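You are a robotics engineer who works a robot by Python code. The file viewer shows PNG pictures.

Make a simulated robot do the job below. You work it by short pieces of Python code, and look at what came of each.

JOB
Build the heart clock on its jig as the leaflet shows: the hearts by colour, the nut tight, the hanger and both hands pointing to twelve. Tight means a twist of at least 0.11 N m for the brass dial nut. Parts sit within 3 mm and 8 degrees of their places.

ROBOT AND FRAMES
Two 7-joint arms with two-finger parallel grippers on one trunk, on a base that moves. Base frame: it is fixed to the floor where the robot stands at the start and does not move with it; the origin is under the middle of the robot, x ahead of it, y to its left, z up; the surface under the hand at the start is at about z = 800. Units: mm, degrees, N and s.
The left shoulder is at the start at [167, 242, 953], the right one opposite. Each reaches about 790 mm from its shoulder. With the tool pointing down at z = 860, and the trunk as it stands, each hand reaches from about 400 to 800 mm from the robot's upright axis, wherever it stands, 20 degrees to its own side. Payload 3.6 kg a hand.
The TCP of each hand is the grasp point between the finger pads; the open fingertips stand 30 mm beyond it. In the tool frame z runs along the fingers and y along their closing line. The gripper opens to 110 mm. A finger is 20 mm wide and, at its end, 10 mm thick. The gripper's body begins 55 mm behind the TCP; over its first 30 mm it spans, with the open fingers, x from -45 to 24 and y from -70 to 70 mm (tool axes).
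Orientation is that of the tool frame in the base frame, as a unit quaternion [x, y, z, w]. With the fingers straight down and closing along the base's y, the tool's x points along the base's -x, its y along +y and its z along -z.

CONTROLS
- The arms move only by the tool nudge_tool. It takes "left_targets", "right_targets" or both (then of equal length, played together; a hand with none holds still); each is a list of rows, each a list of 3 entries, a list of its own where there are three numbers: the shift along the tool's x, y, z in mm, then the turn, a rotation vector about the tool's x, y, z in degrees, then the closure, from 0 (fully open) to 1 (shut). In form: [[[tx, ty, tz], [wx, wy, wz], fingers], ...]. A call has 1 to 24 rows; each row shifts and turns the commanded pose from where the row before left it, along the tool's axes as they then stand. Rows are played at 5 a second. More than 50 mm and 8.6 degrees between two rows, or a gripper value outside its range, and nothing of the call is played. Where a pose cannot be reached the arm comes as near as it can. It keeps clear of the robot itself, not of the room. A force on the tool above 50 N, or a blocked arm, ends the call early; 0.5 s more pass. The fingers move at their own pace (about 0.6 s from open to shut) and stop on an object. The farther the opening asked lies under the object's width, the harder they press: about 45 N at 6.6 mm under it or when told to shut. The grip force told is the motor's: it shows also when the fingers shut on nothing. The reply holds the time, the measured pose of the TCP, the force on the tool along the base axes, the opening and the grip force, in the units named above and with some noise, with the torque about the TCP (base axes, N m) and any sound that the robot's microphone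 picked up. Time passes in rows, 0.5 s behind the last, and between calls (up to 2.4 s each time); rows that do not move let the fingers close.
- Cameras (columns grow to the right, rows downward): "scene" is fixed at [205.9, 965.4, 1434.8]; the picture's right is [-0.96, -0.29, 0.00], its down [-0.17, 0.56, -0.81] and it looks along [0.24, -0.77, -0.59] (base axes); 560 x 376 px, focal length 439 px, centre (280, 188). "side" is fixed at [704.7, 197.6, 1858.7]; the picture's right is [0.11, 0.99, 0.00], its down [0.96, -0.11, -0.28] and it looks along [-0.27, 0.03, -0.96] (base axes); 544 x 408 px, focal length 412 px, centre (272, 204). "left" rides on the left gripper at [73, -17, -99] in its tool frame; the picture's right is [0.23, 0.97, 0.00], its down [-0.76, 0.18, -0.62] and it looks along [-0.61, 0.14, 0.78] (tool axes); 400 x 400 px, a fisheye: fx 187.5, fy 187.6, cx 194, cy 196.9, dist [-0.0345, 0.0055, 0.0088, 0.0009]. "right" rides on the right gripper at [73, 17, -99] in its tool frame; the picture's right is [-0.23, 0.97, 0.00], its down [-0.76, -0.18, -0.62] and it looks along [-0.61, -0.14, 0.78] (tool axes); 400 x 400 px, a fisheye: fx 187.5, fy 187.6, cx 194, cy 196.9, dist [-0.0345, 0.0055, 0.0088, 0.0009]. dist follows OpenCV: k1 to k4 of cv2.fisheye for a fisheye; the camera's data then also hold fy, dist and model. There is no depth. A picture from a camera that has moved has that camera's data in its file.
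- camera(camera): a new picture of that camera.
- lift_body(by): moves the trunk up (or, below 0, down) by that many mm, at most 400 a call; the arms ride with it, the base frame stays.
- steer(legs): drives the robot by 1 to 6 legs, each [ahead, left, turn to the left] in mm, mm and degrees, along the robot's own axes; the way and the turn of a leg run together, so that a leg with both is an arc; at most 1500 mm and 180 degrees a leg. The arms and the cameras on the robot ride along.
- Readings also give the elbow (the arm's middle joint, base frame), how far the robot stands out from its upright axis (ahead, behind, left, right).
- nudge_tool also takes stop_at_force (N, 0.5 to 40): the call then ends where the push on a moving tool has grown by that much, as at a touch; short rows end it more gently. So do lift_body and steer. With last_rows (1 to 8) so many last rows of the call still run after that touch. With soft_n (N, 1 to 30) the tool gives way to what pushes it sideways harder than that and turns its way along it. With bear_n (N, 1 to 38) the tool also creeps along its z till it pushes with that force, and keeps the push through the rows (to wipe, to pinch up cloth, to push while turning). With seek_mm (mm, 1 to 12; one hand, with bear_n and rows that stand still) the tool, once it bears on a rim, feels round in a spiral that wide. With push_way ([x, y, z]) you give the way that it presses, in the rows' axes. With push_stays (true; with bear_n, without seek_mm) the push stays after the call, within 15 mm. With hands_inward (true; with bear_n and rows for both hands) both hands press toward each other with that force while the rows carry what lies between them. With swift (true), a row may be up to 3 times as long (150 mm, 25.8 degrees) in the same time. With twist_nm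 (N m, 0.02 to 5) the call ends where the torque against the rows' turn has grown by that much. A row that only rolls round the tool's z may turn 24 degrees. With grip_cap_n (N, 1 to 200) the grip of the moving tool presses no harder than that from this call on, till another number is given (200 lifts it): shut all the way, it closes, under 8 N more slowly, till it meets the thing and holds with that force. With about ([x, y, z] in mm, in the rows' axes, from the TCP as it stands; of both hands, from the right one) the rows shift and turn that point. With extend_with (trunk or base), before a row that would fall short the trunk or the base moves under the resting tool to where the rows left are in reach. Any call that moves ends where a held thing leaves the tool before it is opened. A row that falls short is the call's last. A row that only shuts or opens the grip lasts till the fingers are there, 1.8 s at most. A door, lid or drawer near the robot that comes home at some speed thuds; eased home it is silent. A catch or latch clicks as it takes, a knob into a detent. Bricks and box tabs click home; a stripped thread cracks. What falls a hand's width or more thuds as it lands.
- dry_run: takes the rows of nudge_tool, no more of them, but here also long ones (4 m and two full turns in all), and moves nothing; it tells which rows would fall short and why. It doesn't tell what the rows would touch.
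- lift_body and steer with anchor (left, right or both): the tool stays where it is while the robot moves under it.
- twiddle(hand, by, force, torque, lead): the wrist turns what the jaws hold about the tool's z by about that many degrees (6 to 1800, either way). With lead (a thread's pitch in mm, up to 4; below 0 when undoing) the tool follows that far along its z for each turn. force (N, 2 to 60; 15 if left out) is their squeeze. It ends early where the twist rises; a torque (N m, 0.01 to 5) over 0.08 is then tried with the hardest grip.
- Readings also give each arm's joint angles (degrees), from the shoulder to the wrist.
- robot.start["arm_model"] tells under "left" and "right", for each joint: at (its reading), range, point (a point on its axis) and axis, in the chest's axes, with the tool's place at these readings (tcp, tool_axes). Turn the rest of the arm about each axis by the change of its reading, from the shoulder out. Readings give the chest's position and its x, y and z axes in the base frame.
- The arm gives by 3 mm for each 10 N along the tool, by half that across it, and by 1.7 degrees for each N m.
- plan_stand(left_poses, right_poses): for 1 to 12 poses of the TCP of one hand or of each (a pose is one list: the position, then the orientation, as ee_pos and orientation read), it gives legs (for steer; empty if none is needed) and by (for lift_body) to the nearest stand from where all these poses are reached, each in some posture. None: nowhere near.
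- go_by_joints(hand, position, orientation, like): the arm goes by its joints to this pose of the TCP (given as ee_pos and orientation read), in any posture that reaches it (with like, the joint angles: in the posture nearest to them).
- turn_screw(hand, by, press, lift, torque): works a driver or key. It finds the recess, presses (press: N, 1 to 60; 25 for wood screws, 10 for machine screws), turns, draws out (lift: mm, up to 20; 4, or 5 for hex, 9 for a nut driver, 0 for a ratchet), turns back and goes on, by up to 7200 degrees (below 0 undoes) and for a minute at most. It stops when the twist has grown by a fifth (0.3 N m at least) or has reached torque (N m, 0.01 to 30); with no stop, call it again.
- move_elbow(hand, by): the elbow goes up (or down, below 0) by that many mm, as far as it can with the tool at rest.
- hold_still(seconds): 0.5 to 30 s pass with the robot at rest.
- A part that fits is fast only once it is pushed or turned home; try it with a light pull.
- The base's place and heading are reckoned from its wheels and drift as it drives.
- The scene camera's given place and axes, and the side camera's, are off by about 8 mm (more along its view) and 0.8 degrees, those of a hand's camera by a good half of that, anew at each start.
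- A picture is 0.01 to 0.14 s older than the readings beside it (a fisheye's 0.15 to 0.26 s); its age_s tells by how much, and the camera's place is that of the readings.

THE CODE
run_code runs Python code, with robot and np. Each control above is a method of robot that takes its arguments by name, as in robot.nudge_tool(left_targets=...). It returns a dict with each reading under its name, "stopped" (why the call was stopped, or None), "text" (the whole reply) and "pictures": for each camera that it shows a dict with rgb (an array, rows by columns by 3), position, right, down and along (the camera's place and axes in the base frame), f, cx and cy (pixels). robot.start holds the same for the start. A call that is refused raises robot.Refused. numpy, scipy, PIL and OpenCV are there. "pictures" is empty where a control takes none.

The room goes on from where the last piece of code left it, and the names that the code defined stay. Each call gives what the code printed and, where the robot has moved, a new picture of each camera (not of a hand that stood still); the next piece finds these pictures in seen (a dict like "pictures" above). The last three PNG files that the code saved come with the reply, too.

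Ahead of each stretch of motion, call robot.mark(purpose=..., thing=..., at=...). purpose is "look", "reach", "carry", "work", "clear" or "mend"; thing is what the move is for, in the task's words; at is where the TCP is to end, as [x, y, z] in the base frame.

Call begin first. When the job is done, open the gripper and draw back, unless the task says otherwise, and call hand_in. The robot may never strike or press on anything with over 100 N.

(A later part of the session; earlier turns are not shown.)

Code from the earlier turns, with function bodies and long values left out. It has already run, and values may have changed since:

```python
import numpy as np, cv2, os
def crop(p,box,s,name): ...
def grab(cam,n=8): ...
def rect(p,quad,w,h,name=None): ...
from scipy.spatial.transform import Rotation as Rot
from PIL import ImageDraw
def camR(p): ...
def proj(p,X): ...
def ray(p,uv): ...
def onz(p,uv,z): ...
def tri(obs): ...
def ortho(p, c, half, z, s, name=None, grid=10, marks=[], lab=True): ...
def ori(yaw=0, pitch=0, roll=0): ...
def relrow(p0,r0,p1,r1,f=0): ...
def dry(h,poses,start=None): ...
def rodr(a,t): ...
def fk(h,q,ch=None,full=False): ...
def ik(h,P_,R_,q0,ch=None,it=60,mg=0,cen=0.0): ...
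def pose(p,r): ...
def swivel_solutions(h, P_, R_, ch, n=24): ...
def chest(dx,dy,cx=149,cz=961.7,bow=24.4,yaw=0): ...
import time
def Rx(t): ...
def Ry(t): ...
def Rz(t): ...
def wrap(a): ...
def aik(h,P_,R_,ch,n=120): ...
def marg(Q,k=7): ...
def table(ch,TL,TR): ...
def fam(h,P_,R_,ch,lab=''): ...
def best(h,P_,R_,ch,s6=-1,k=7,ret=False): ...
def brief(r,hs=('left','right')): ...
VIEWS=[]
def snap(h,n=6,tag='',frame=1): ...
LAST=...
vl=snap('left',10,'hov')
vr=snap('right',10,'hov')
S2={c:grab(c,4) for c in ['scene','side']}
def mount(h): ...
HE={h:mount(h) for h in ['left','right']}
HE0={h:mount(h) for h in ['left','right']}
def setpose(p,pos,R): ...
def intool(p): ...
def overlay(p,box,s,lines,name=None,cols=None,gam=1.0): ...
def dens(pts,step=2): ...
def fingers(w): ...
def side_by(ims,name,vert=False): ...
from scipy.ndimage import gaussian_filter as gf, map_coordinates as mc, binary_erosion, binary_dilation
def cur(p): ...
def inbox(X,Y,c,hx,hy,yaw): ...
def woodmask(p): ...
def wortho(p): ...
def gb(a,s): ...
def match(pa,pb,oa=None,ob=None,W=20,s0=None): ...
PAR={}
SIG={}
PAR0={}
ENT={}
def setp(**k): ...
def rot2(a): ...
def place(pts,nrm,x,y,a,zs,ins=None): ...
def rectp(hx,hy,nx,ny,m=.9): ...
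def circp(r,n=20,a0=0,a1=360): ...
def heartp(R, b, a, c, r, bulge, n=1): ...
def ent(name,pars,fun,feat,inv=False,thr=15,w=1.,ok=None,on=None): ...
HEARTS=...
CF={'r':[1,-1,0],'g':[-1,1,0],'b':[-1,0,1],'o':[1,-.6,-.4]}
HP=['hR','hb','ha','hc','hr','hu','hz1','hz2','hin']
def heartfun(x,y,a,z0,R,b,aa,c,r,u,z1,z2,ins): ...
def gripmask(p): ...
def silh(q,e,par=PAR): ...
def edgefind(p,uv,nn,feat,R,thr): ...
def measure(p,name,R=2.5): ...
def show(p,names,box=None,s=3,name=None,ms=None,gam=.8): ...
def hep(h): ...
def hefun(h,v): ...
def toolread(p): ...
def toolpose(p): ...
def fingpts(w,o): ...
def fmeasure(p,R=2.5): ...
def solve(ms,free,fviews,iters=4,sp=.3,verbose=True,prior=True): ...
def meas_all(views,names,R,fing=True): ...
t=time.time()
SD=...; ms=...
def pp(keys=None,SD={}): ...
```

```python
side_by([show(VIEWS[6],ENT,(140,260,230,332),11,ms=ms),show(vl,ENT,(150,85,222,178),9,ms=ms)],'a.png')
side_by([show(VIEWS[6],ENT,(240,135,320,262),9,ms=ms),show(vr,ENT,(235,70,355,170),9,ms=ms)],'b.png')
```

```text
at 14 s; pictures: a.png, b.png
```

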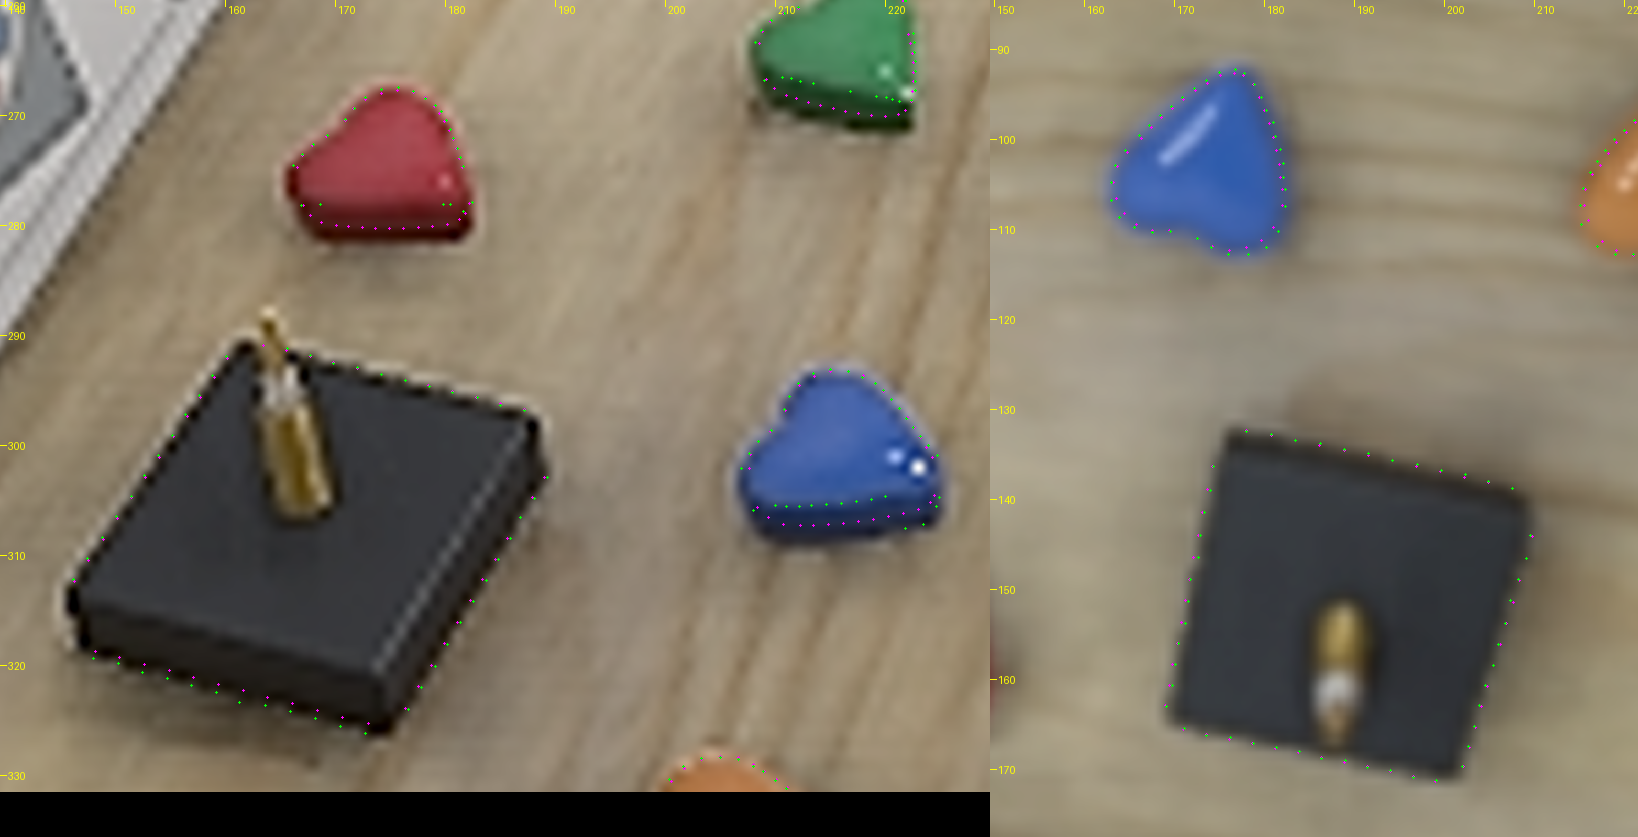

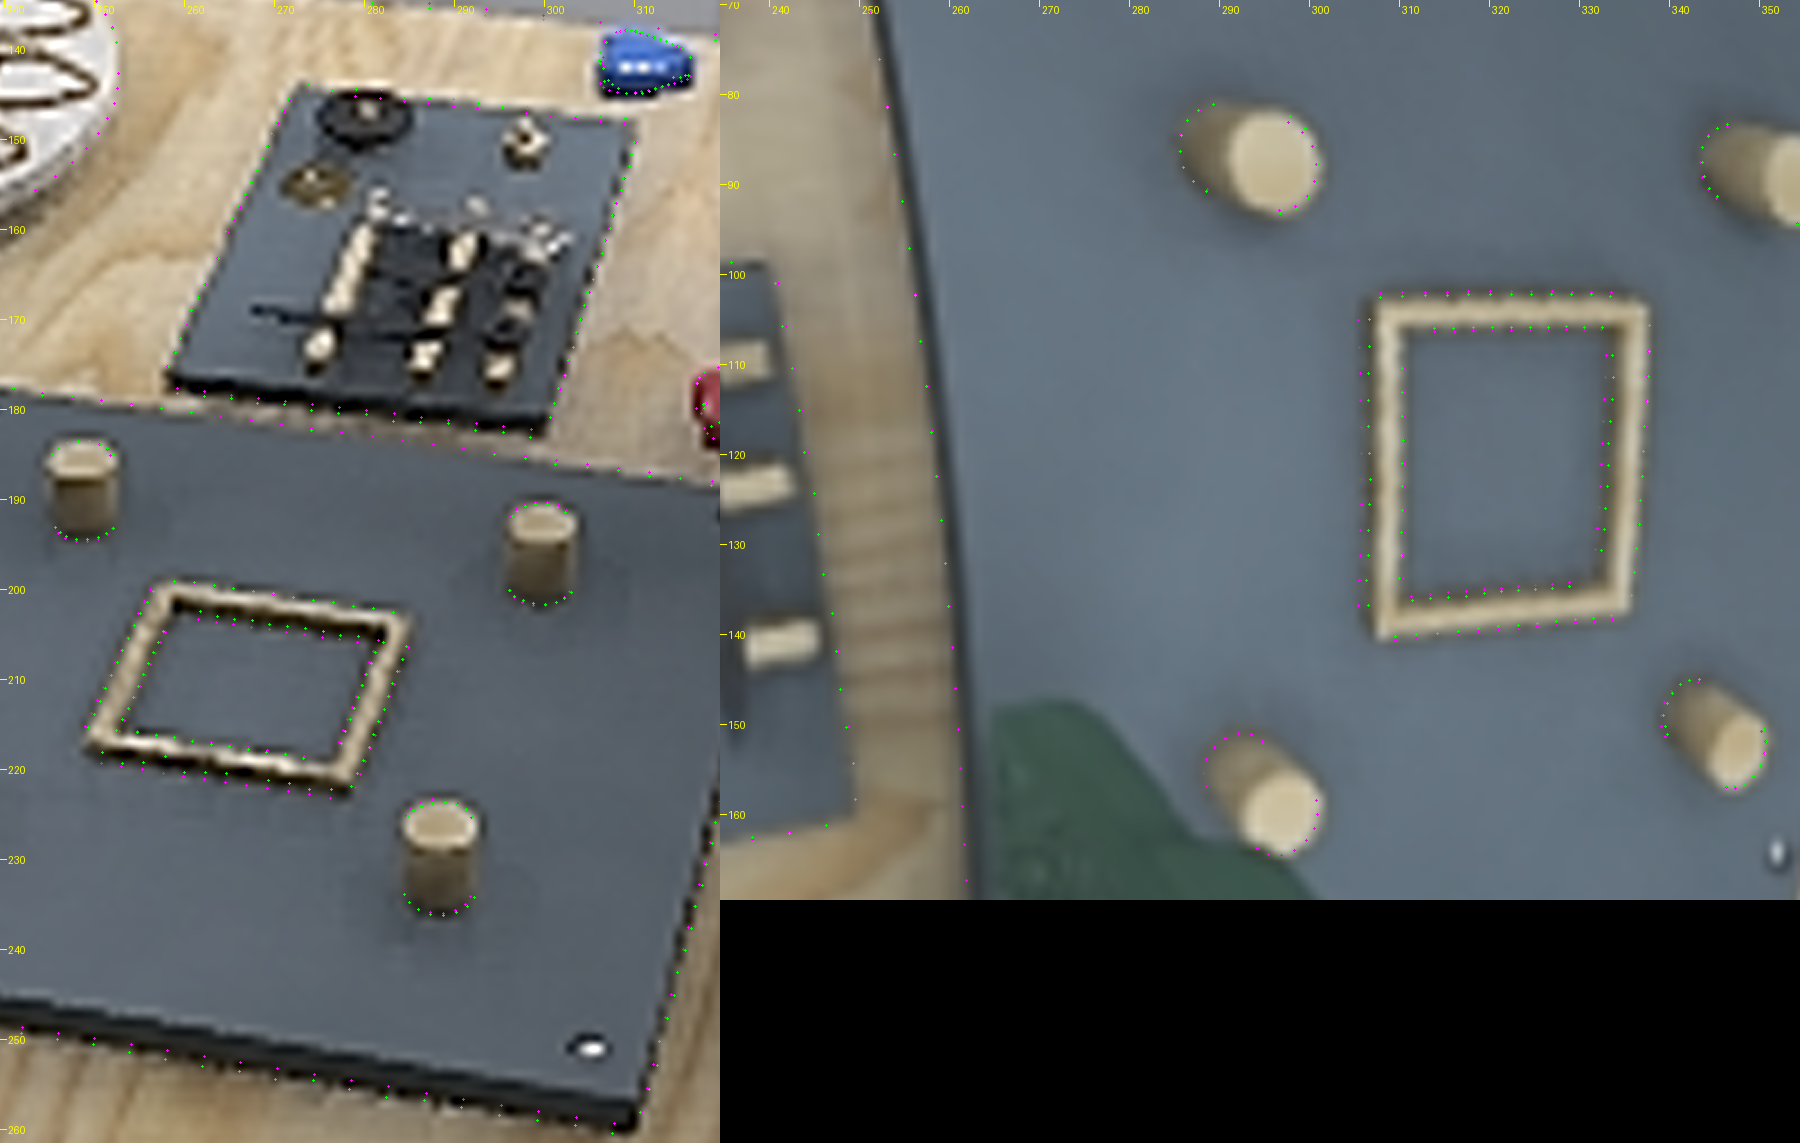

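```python
CF={'r':[0,-1,0],'g':[-1,0,0],'b':[-1,0,0],'o':[0.2,0,-1]}
for k in HEARTS: ENT[k]['feat']=np.array(CF[k[0]],float); ENT[k]['thr']=22
LUM=[.45,.45,.1]
ent('frameo',['fx','fy','ja','fo','fz'],lambda x,y,a,h,z:place(*rectp(h,h,12,12,.85),x,y,a,[z]),LUM,thr=25)
ent('framei',['fx','fy','ja','fi','fz'],lambda x,y,a,h,z:(lambda p,n:place(p,-n,x,y,a,[z]))(*rectp(h,h,10,10,.8)),LUM,thr=25)
for i,(sx,sy) in enumerate([(1,1),(1,-1),(-1,-1),(-1,1)]):
    ent('post%d'%i,['fx','fy','ja','pa','pr','pz'],lambda x,y,a,d,r,z,sx=sx,sy=sy:(lambda p,n:place(p+[sx*d,sy*d],n,x,y,a,[z]))(*circp(r,16)),LUM,thr=20)
    ent('postb%d'%i,['fx','fy','ja','pa','pr','pz','jz'],lambda x,y,a,d,r,z,z0,sx=sx,sy=sy:(lambda p,n:place(p+[sx*d,sy*d],n,x,y,a,[z0,z]))(*circp(r,16)),[1,0,-1],thr=15,w=.5,ok=lambda k:k==0)
ENT['nut']['feat']=np.array([0,0,-1.]);ENT['nut']['thr']=20
ENT['jig']['feat']=ENT['tray']['feat']=np.array([-1.,0,0])
VIEWS[6]['skip']=('dial',)
for R in (3,2,2):
    ms=meas_all(VIEWS,list(ENT),R); SD=solve(ms,PAR.keys(),VIEWS,2)
pp(None,SD)
for p in VIEWS:
    if p['cam'] in HE: a,b=toolpose(p); print(p['id'],p['cam'],(a-p['tr'][0]).round(2),(b*p['tr'][1].inv()).as_rotvec(degrees=True).round(2))
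side_by([show(VIEWS[6],ENT,(140,260,230,332),11,ms=ms),show(vl,ENT,(150,85,222,178),9,ms=ms)],'a.png')
```

```text
cost 541 n 5762 medres 0.09
cost 518 n 5775 medres 0.09
cost 515 n 5761 medres 0.09
zt=800.15±0.74, jx=459.35±0.51, jy=219.77±0.29, ja=3.23±0.07, jhx=130.47±0.16, jhy=120.49±0.14, jz=810.19±0.75, fx=449.41±0.48, fy=218.63±0.29, fo=33.76±0.10, fi=28.60±0.11, fz=816.79±0.72, pa=61.88±0.09, pr=8.50±0.08, pz=831.60±0.72, tx=472.63±0.56, ty=-9.71±0.39, ta=4.68±0.12, thx=55.27±0.17, thy=85.26±0.22, tz=805.65±0.91, ex=327.48±0.65, ey=-175.21±0.60, ea=3.31±0.07, hR=9.06±0.17, hb=6.06±0.19, ha=5.00±0.01, hc=13.44±0.57, hr=4.03±0.43, hu=0.76±0.16, hz1=8.21±0.36, hz2=10.81±1.18, hin=2.36±1.45, r1x=561.72±0.65, r1y=449.30±0.37, r1a=-15.30±1.60, g1x=496.28±0.58, g1y=400.29±0.35, g1a=-33.86±1.48, b1x=460.27±0.59, b1y=486.23±0.34, b1a=-5.37±1.44, o1x=445.35±0.62, o1y=560.87±0.38, o1a=6.61±1.60, o2x=434.82±0.58, o2y=419.06±0.35, o2a=0.90±1.74, o3x=383.65±0.61, o3y=551.82±0.39, o3a=-3.60±1.70, r2x=380.08±0.56, r2y=477.41±0.35, r2a=28.72±1.42, g2x=350.59±0.55, g2y=400.86±0.36, g2a=23.92±1.42, r3x=358.97±0.55, r3y=47.47±0.39, r3a=23.87±1.45, b2x=355.46±0.59, b2y=-28.67±0.43, b2a=11.91±1.57, g3x=366.87±0.62, g3y=-107.92±0.52, g3a=20.27±1.71, b3x=432.10±0.65, b3y=-136.20±0.56, b3a=10.42±1.84, mx=535.26±0.61, my=525.18±0.33, ma=-0.30±0.34, mh=27.61±0.14, mz=13.89±0.52, nx=317.18±0.68, ny=486.22±0.53, nr=12.93±0.36, nh=7.71±1.88, dx=688.76±0.74, dy=-29.98±0.60, dr=109.90±0.41, dz=821.24±1.55, dth=6.00±2.00, fy0=0.80±0.23, f0x=-1.22±0.45, f0y=-0.51±0.54, f0a=-0.07±0.05, lt0=-1.64±0.36, lt1=-0.64±0.19, lt2=2.93±0.58, lr0_=0.46±0.05, lr1_=0.26±0.08, lr2_=0.20±0.06, rt0=1.93±0.38, rt1=-2.34±0.19, rt2=-2.79±0.59, rr0_=0.28±0.04, rr1_=0.46±0.06, rr2_=0.03±0.06
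0 left [-0.62 -1.14 -0.1 ] [-0.02  0.01 -0.03]
1 right [-1.18 -0.84  0.05] [-0.02  0.   -0.13]
2 left [ 0.07  0.46 -0.12] [ 0.07 -0.02  0.05]
3 right [-0.05  0.43  0.1 ] [0.07 0.02 0.04]
4 left [-0.18 -0.53  0.55] [-0.06  0.   -0.09]
5 right [ 0.17 -0.32 -0.53] [-0.03 -0.03 -0.  ]
at 14 s; pictures: a.png
```

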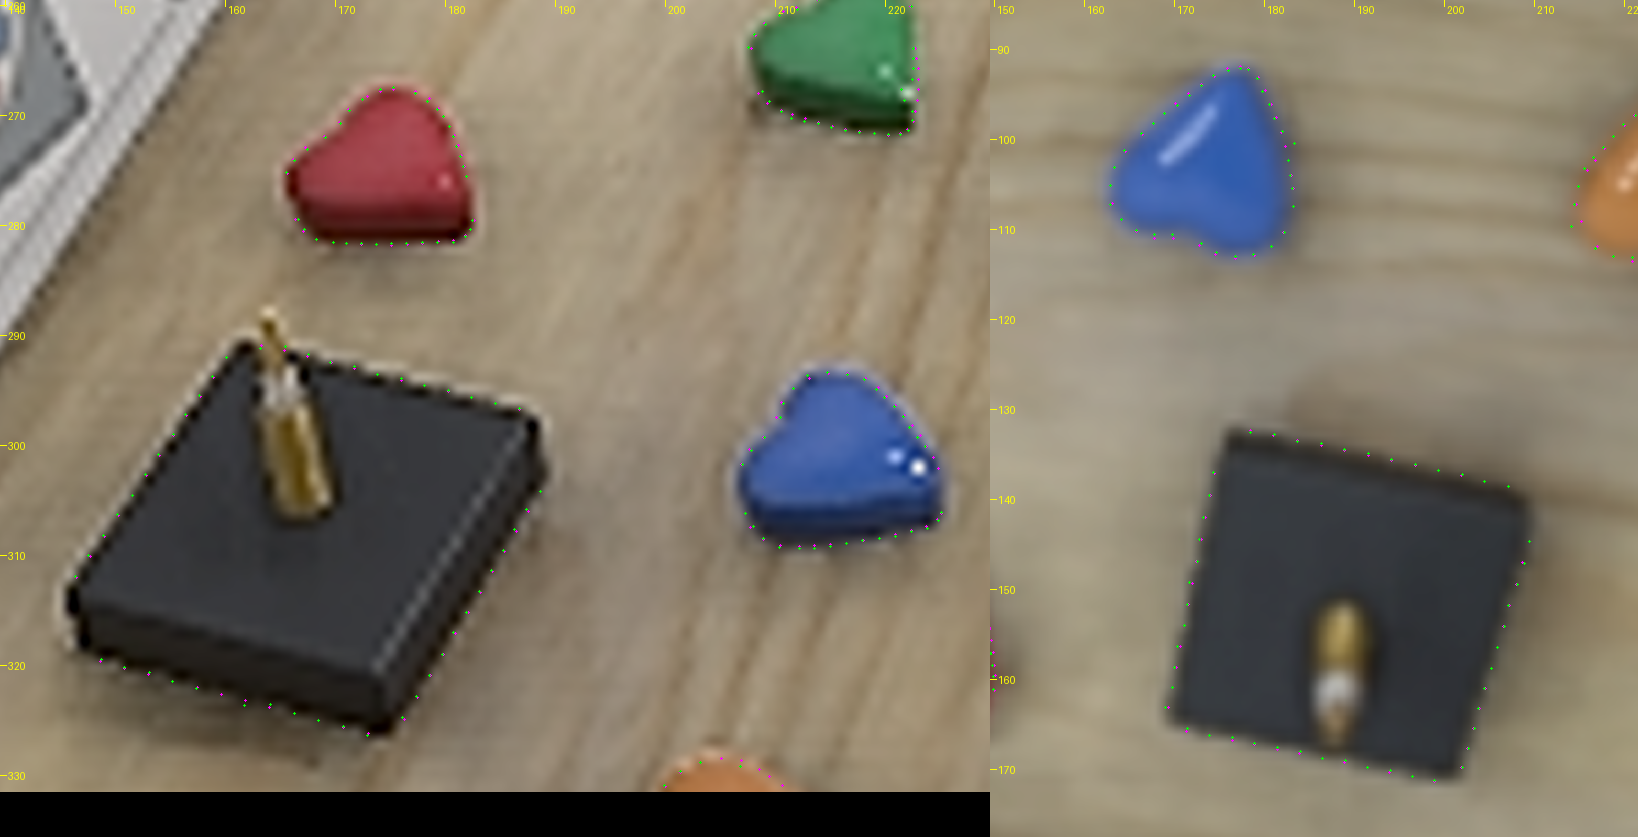

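```python
def cat(*pn): return np.vstack([p for p,n in pn]),np.vstack([n for p,n in pn])
def sh(pn,d,flip=1): return pn[0]+d,pn[1]*flip
def linep(a,b,n,nrm): t=np.linspace(0,1,n)[:,None]; return np.array(a,float)+(np.array(b,float)-a)*t,np.tile(np.array(nrm,float),(n,1))
def hangp(R,r,L,R2,r2,w):
    return cat(circp(R,20,45,315),sh(circp(r,12),0,-1),sh(circp(R2,12,-120,120),[L,0]),sh(circp(r2,8),[L,0],-1),linep([13,w],[L-9,w],9,[0,1]),linep([13,-w],[L-9,-w],9,[0,-1]))
setp(Hx=437,Hy=-11,Ha=(4.5,5),Hz=(815,5),HR=(12,2),Hr=(4.4,1),HL=(47,3),HR2=(8.5,2),Hr2=(3.5,1),Hw=(6,2))
HG=['HR','Hr','HL','HR2','Hr2','Hw']
ent('hanger',['Hx','Hy','Ha','Hz']+HG,lambda x,y,a,z,*g:place(*hangp(*g),x,y,a,[z]),[-.3,0,1.1],thr=20)
setp(ru0=-41,ru1=-19,ru2=10.5,rv0=-13,rv1=81,rw=(3,1),rz=(813,5))
def railp(u0,u1,u2,v0,v1,w):
    o=[]
    for u in (u0,u1,u2):
        for a,b in [(v0+1.5,v0+3),(14,21),(42,52),(70,v1-2)]:
            for s in (1,-1): o.append(linep([u+s*w,a],[u+s*w,b],3,[s,0]))
        o+= [linep([u-1,v0],[u+1,v0],2,[0,-1]),linep([u-1,v1],[u+1,v1],2,[0,1])]
    return cat(*o)
ent('rails',['tx','ty','ta','rz','ru0','ru1','ru2','rv0','rv1','rw'],lambda x,y,a,z,*g:place(*railp(*g),x,y,a,[z]),[.7,.3,0],thr=30)
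setp(Wx=503,Wy=-60,Wz=(816,6),Wr=(15.5,2),Wt=(3,1),Bx=507,By=-29,Bz=(807.5,3),Br=(11,2),Bi=(4.4,1),gx=451,gy=-63,gz=(814,5),gr=(6.5,2))
ent('rub',['Wx','Wy','Wz','Wr','Wt'],lambda x,y,z,r,t:place(*circp(r,28),x,y,0,[z-t,z]),[0,-.4,-.6],thr=14)
ent('brw',['Bx','By','Bz','Br','Bi'],lambda x,y,z,r,i:place(*cat(circp(r,24),sh(circp(i,10),0,-1)),x,y,0,[z]),[1,0,-1],thr=18)
ent('peg',['gx','gy','gz','gr'],lambda x,y,z,r:place(*circp(r,14),x,y,0,[z]),LUM,thr=25)
T2=['hanger','rails','rub','brw','peg']
TP=sorted({k for n in T2 for k in ENT[n]['pars']}-{'tx','ty','ta'})
vs=[VIEWS[i] for i in (1,3,5,6,7,0)]
VIEWS[6]['skip']=('dial','hanger');VIEWS[7]['skip']=('brw',)
for R in (3,2,1.5):
    ms=meas_all(vs,T2,R,False); SD=solve(ms,TP,[],3)
pp(TP,SD)
side_by([show(vr,T2,(130,95,255,185),8,ms=ms),show(VIEWS[6],T2,(255,140,315,187),14,ms=ms)],'a.png')
# dial rims
side_by([ortho(cur(VIEWS[7]),(689,-30),115,823,3.5,None,10,lab=False),ortho(cur(vr),(630,-30),(57,115),823,4,None,10)],'b.png')
overlay(cur(VIEWS[6]),(195,120,260,170),20,[],'c.png')
```

```text
cost 128 n 1089 medres 0.12
cost 107 n 1086 medres 0.11
cost 100 n 1081 medres 0.11
Bi=3.68±0.24, Br=10.97±0.14, Bx=507.66±0.30, By=-29.39±0.22, Bz=807.84±0.55, HL=45.31±0.35, HR=11.90±0.14, HR2=9.07±0.23, Ha=4.72±0.31, Hr=4.09±0.19, Hr2=3.15±0.29, Hw=6.22±0.14, Hx=435.42±0.20, Hy=-10.95±0.15, Hz=816.55±0.40, Wr=14.92±0.18, Wt=3.58±0.72, Wx=501.36±0.27, Wy=-59.33±0.25, Wz=818.38±0.60, gr=5.90±0.17, gx=451.37±0.35, gy=-63.66±0.38, gz=814.54±0.96, ru0=-40.29±0.15, ru1=-18.30±0.16, ru2=11.60±0.18, rv0=-12.06±0.28, rv1=79.58±0.25, rw=3.23±0.08, rz=814.83±0.37
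at 14 s; pictures: a.png, b.png, c.png
```

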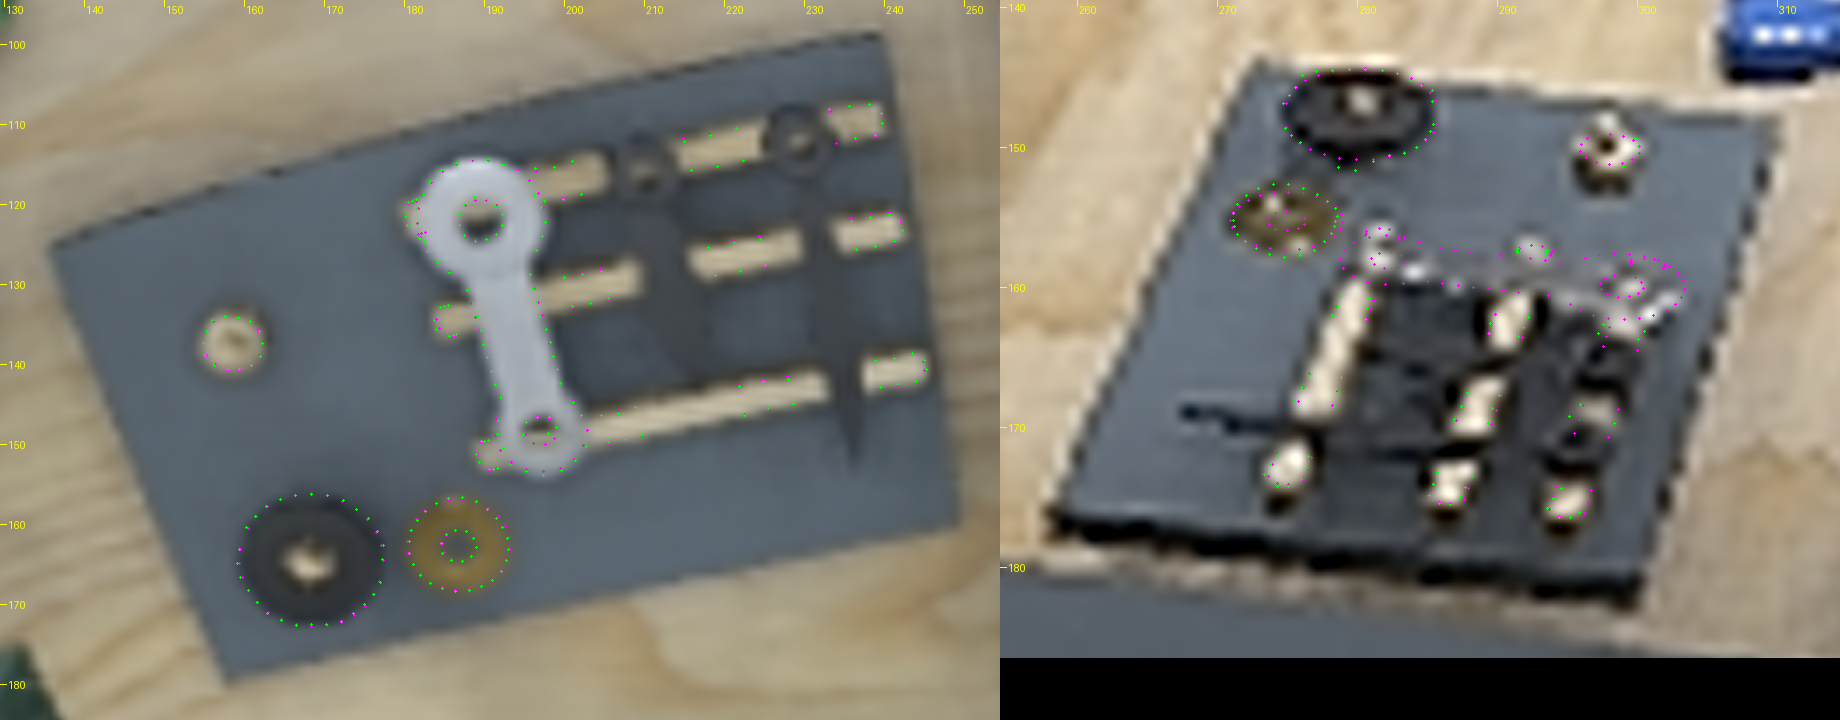

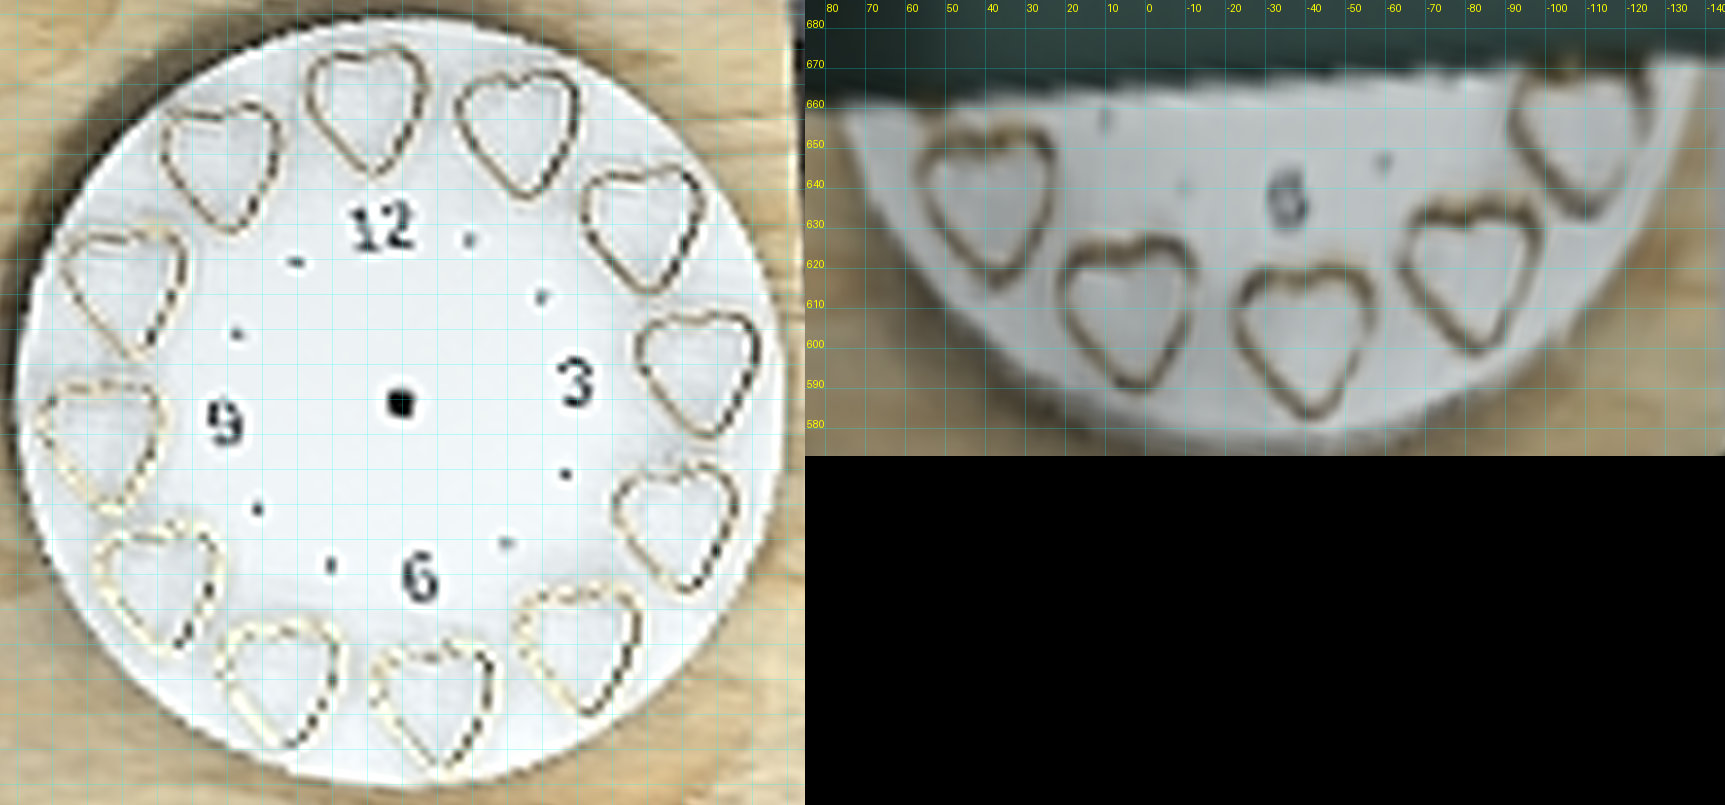

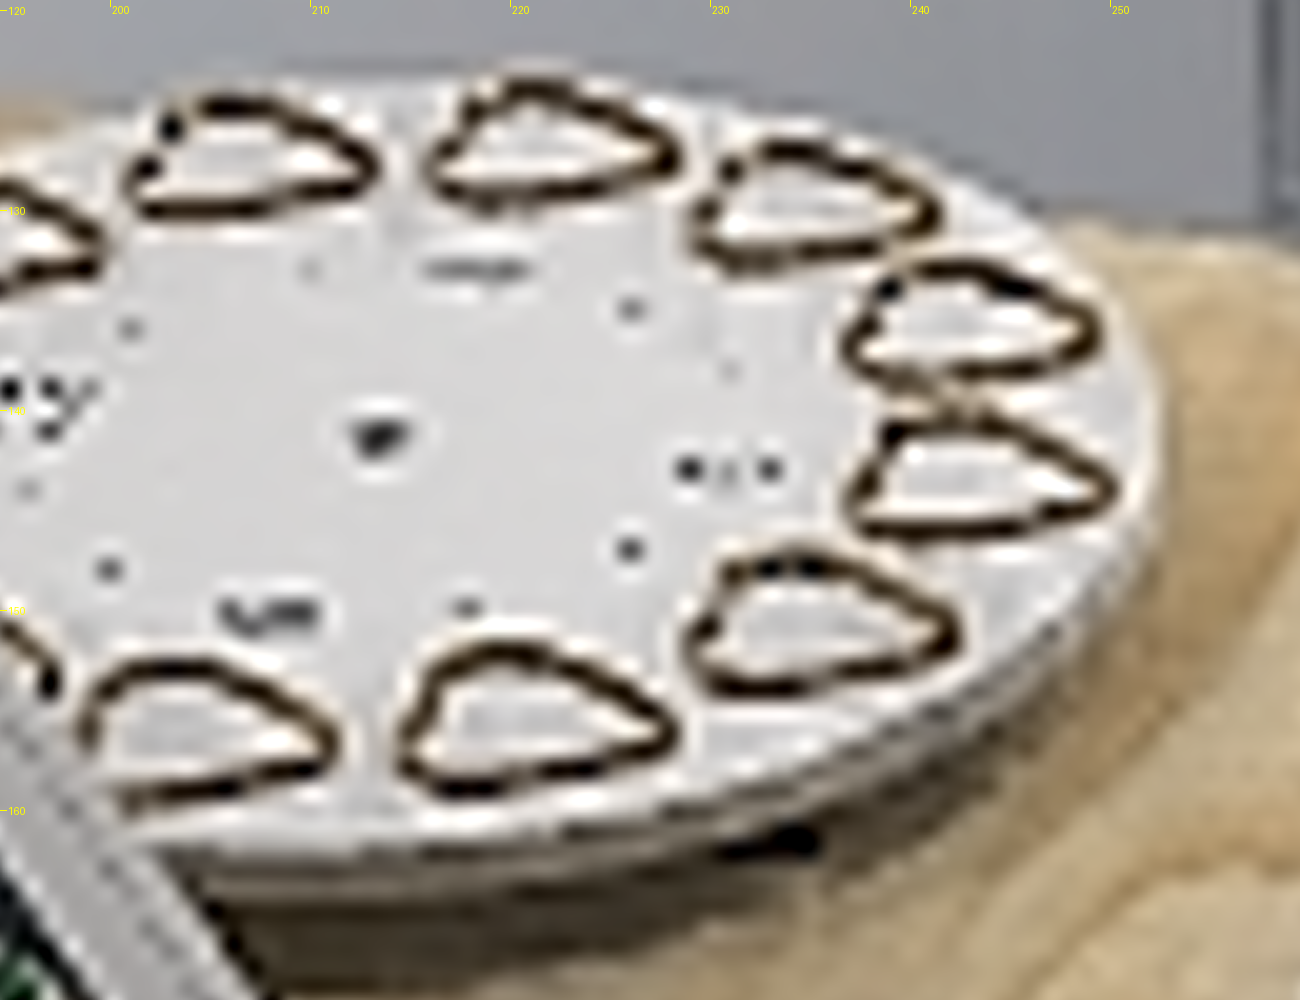

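```python
from scipy.spatial.transform import Slerp
CMD={'left':[np.array([480.,525,990]),ori(0),0.],'right':[np.array([440.,0,990]),ori(3),0.]}
def cl(w): return float(np.clip(1-w/110,0,1))
def plan(h,wps,v=42,blend=35,ein=True,eout=True,n=None,fspan=(0,1),av=8.0,start=None):
    # wps: list of (pos, Rot or None, closure or None); smooth path with rounded corners
    p0,r0,f0=start or CMD[h]; Ps=[np.array(p0,float)];Rs=[r0];Fs=[f0]
    for w in wps:
        Ps.append(np.array(w[0],float)); Rs.append(w[1] if len(w)>1 and w[1] is not None else Rs[-1]); Fs.append(w[2] if len(w)>2 and w[2] is not None else Fs[-1])
    Ps=np.array(Ps); K=len(Ps)-1; u=np.linspace(0,K,K*200+1); X=np.stack([np.interp(u,np.arange(K+1),Ps[:,j]) for j in range(3)],1)
    Ls=np.linalg.norm(np.diff(Ps,axis=0),axis=1)+1e-9
    for k in range(1,K):
        b=blend[k-1] if not np.isscalar(blend) else blend
        a1=min(b/Ls[k-1],.5);a2=min(b/Ls[k],.5)
        if b<=0: continue
        A=Ps[k]+(Ps[k-1]-Ps[k])*a1;B=Ps[k]+(Ps[k+1]-Ps[k])*a2; m=(u>k-a1)&(u<k+a2); t=np.where(u[m]<k,.5*(u[m]-k+a1)/a1,.5+.5*(u[m]-k)/a2)[:,None]
        X[m]=(1-t)**2*A+2*t*(1-t)*Ps[k]+t*t*B
    sl=Slerp(np.arange(K+1),Rot.concatenate(Rs)); RR=sl(u); da=(RR[:-1].inv()*RR[1:]).magnitude()*180/np.pi
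    ds=np.maximum(np.linalg.norm(np.diff(X,axis=0),axis=1)/v,da/av)+1e-9; S=np.r_[0,np.cumsum(ds)]
    def prof(n):
        w=np.ones(n); i=np.arange(n)
        if ein: w=np.minimum(w,(i+1)/2.6)
        if eout: w=np.minimum(w,(n-i)/3.4)
        return w
    if n is None:
        n=1
        while prof(n).sum()<S[-1]: n+=1
    w=prof(n); uu=np.interp(np.cumsum(w)/w.sum()*S[-1],S,u); uu[-1]=K
    return [(np.array([np.interp(x,u,X[:,j]) for j in range(3)]),sl(min(x,K)),float(np.interp(x,np.arange(K+1),Fs))) for x in uu]
def torows(h,path):
    p,r,f=CMD[h]; rows=[]
    for P_,R_,F_ in path: rows.append(relrow(p,r,P_,R_,F_)); p,r=P_,R_
    return rows
def play(paths,check=True,quiet=False,**kw):
    global LAST
    n=max(len(v) for v in paths.values()); paths={h:v+[v[-1]]*(n-len(v)) for h,v in paths.items()}
    for a in range(0,n,24):
        args={h+'_targets':torows(h,v[a:a+24]) for h,v in paths.items()}
        if check:
            d=robot.dry_run(**args)
            if 'would fall short: row' in d['text']: print('DRY:',d['text']); raise RuntimeError('short')
        r=robot.nudge_tool(**args,**kw); LAST=r
        for h,v in paths.items():
            CMD[h]=list(v[min(a+24,n)-1])
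            if r['stopped'] or 'bear_n' in kw or 'soft_n' in kw: CMD[h][0]=np.array(r[h+'_ee_pos'],float)
        if r['stopped']: break
    if not quiet:
        brief(r,list(paths)); ex=[l for l in r['text'].split('\n') if not l.startswith(('left_','right_','time_s','trunk','robot x','stands','chest'))]
        if ex: print('  ',ex)
    return r
def go(h,wps,v=42,blend=35,ein=True,eout=True,n=None,**kw): return play({h:plan(h,wps,v,blend,ein,eout,n)},**kw)
def still(h,f,n=1,**kw): return play({h:[(CMD[h][0],CMD[h][1],f)]*n},check=False,**kw)
robot.mark(purpose='reach',thing='clock movement',at=[535.3,525.2,872])
pl=plan('left',[((535.3,525.2,905),ori(-.3),cl(72)),((535.3,525.2,872),)],blend=25)
pr_=plan('right',[((462,-8.8,910),ori(4.7),cl(24)),((462,-8.8,880),)],blend=25,n=len(pl))
print(robot.dry_run(left_targets=torows('left',pl),right_targets=torows('right',pr_))['text'])
r=play({'left':pl,'right':pr_})
vl=snap('left',8,'movhover');vr=snap('right',8,'hanghover')
```

```text
every row is in reach
t=16.2 stopped=None
 left p=[534.3, 524.6, 871.9] ypr=[-0.5 -0.1  0. ] F=[0.2, 0.1, 0.4] T=[0.01, -0.03, 0.01] w=71.9 gf=0.1 q=[55, 52, -62, 92, 98, -102, 66]
 right p=[462.2, -7.6, 880.4] ypr=[ 4.9 -0.1  0.1] F=[0.4, -0.4, -0.5] T=[0.02, 0.03, -0.01] w=23.8 gf=0.2 q=[91, 45, -115, 113, -128, 78, -134]
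   ["left joints allow a turn about the tool's z of: [240.0, -100.0]", "right joints allow a turn about the tool's z of: [330.0, -50.0]"]
at 16 s; pictures: scene, right, left, side
```

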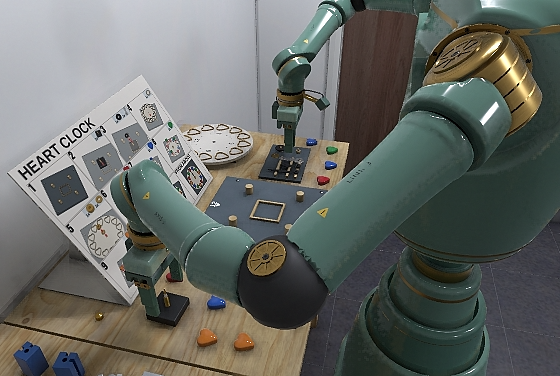

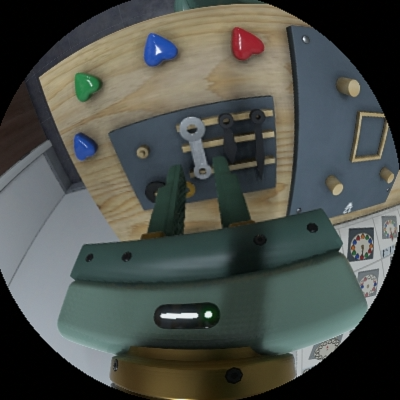

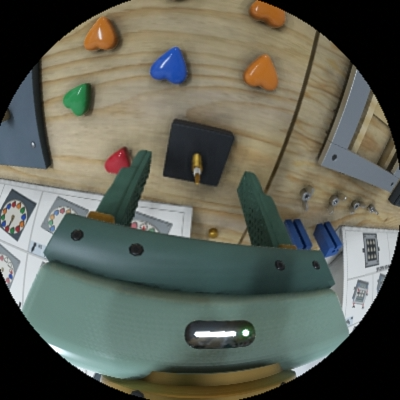

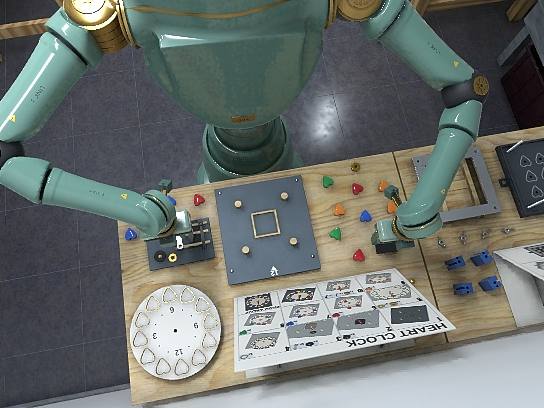

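```python
def initpose(p):
    h=p['cam']; t,R=p.setdefault('tr',toolread(p)); p['pose']=(t+R.apply(HE[h][0]),R.as_matrix()@HE[h][1])
for p in (vl,vr): initpose(p)
setp(mb=(1.,1))
ent('mov',['mx','my','ma','mh','mz','zt','mb'],lambda x,y,a,h,z,z0,b:place(*rectp(h,h,12,12,.85),x,y,a,[z0,z0+z-b,z0+z],[0,0,b]),[-1,0,0],thr=30)
SIG['fy0']=1.
for R in (2.5,1.8):
    ms=meas_all(VIEWS,list(ENT),R); SD=solve(ms,PAR.keys(),VIEWS,2)
pp(['zt','jx','jy','ja','jhx','jhy','jz','fx','fy','fo','fi','fz','pa','pz','mx','my','ma','mh','mz','mb','tz','fy0']+hep('left')+hep('right')+TP+HP,SD)
for p in VIEWS:
    if p['cam'] in HE: a,b=toolpose(p); print(p['id'],p['cam'],a.round(2),(a-p['tr'][0]).round(2),(b*p['tr'][1].inv()).as_rotvec(degrees=True).round(2))
def circ3(x,y,z,r,n=40): return np.c_[circp(r,n+1,0,358)[0]+[x,y],np.full(n+1,z)]
mx,my=PAR['mx'],PAR['my']
L=[circ3(mx,my,z,r) for z,r in [(816,4),(836,4),(843,2.75),(853,1.6)]]
side_by([overlay(cur(vl),(180,145,215,195),18,L,gam=.7),overlay(cur(VIEWS[6]),(155,282,180,312),30,L,gam=.7)],'a.png')
side_by([show(vl,ENT,(120,105,270,200),6,ms=ms),show(vr,ENT,(135,90,285,210),6,ms=ms,gam=.6)],'b.png')
ortho(cur(vr),(465,15),(50,60),816.5,12,'c.png',10)
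```

```text
cost 817 n 7708 medres 0.10
cost 759 n 7658 medres 0.10
zt=800.73±0.51, jx=458.99±0.35, jy=219.67±0.21, ja=3.28±0.06, jhx=130.34±0.14, jhy=120.34±0.13, jz=811.20±0.53, fx=449.11±0.33, fy=218.49±0.21, fo=33.68±0.08, fi=28.66±0.09, fz=817.55±0.50, pa=61.86±0.07, pz=832.39±0.50, mx=535.12±0.43, my=524.82±0.24, ma=-0.33±0.23, mh=27.72±0.12, mz=14.95±1.00, mb=1.15±0.95, tz=806.12±0.65, fy0=1.12±0.15, lt0=-1.12±0.27, lt1=-0.75±0.15, lt2=2.13±0.43, lr0_=0.47±0.04, lr1_=0.23±0.06, lr2_=0.19±0.05, rt0=2.40±0.28, rt1=-2.08±0.15, rt2=-3.45±0.42, rr0_=0.35±0.04, rr1_=0.45±0.05, rr2_=0.06±0.05, Bi=3.68±0.24, Br=10.97±0.14, Bx=507.49±0.48, By=-29.58±0.34, Bz=808.48±0.73, HL=45.82±0.26, HR=11.85±0.10, HR2=9.10±0.17, Ha=4.67±0.23, Hr=4.31±0.12, Hr2=3.51±0.22, Hw=6.10±0.11, Hx=435.13±0.38, Hy=-11.17±0.26, Hz=817.10±0.63, Wr=14.89±0.18, Wt=3.99±0.70, Wx=501.26±0.47, Wy=-59.57±0.37, Wz=819.10±0.78, gr=5.97±0.12, gx=451.25±0.50, gy=-63.84±0.44, gz=815.51±1.01, ru0=-40.33±0.17, ru1=-18.34±0.18, ru2=11.55±0.21, rv0=-11.99±0.22, rv1=79.69±0.22, rw=3.14±0.05, rz=815.44±0.58, hR=8.85±0.14, hb=6.25±0.16, ha=5.00±0.01, hc=13.84±0.47, hr=3.80±0.35, hu=0.73±0.13, hz1=8.47±0.29, hz2=10.87±1.16, hin=2.27±1.39
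0 left [ 335.17  479.34 1117.11] [-0.52 -1.36 -0.22] [ 0.    0.02 -0.03]
1 right [ 409.71   27.33 1126.02] [-1.04 -0.93  0.22] [ 0.   -0.   -0.11]
2 left [ 391.79  675.51 1387.73] [ 0.04  0.5  -0.12] [ 0.07 -0.01  0.04]
3 right [ 442.88  223.74 1412.59] [0.04 0.53 0.07] [0.1  0.   0.08]
4 left [480.61 524.43 989.87] [-0.07 -0.64  0.44] [-0.04 -0.   -0.12]
5 right [4.4000e+02 4.0000e-02 9.8992e+02] [ 0.32 -0.42 -0.4 ] [-0.   -0.04  0.02]
8 left [534.45 524.77 872.11] [-0.06  0.09  0.3 ] [-0.05 -0.01  0.05]
9 right [461.36  -8.83 879.84] [-0.25 -0.04 -0.41] [-0.09  0.03 -0.07]
at 16 s; pictures: a.png, b.png, c.png
```

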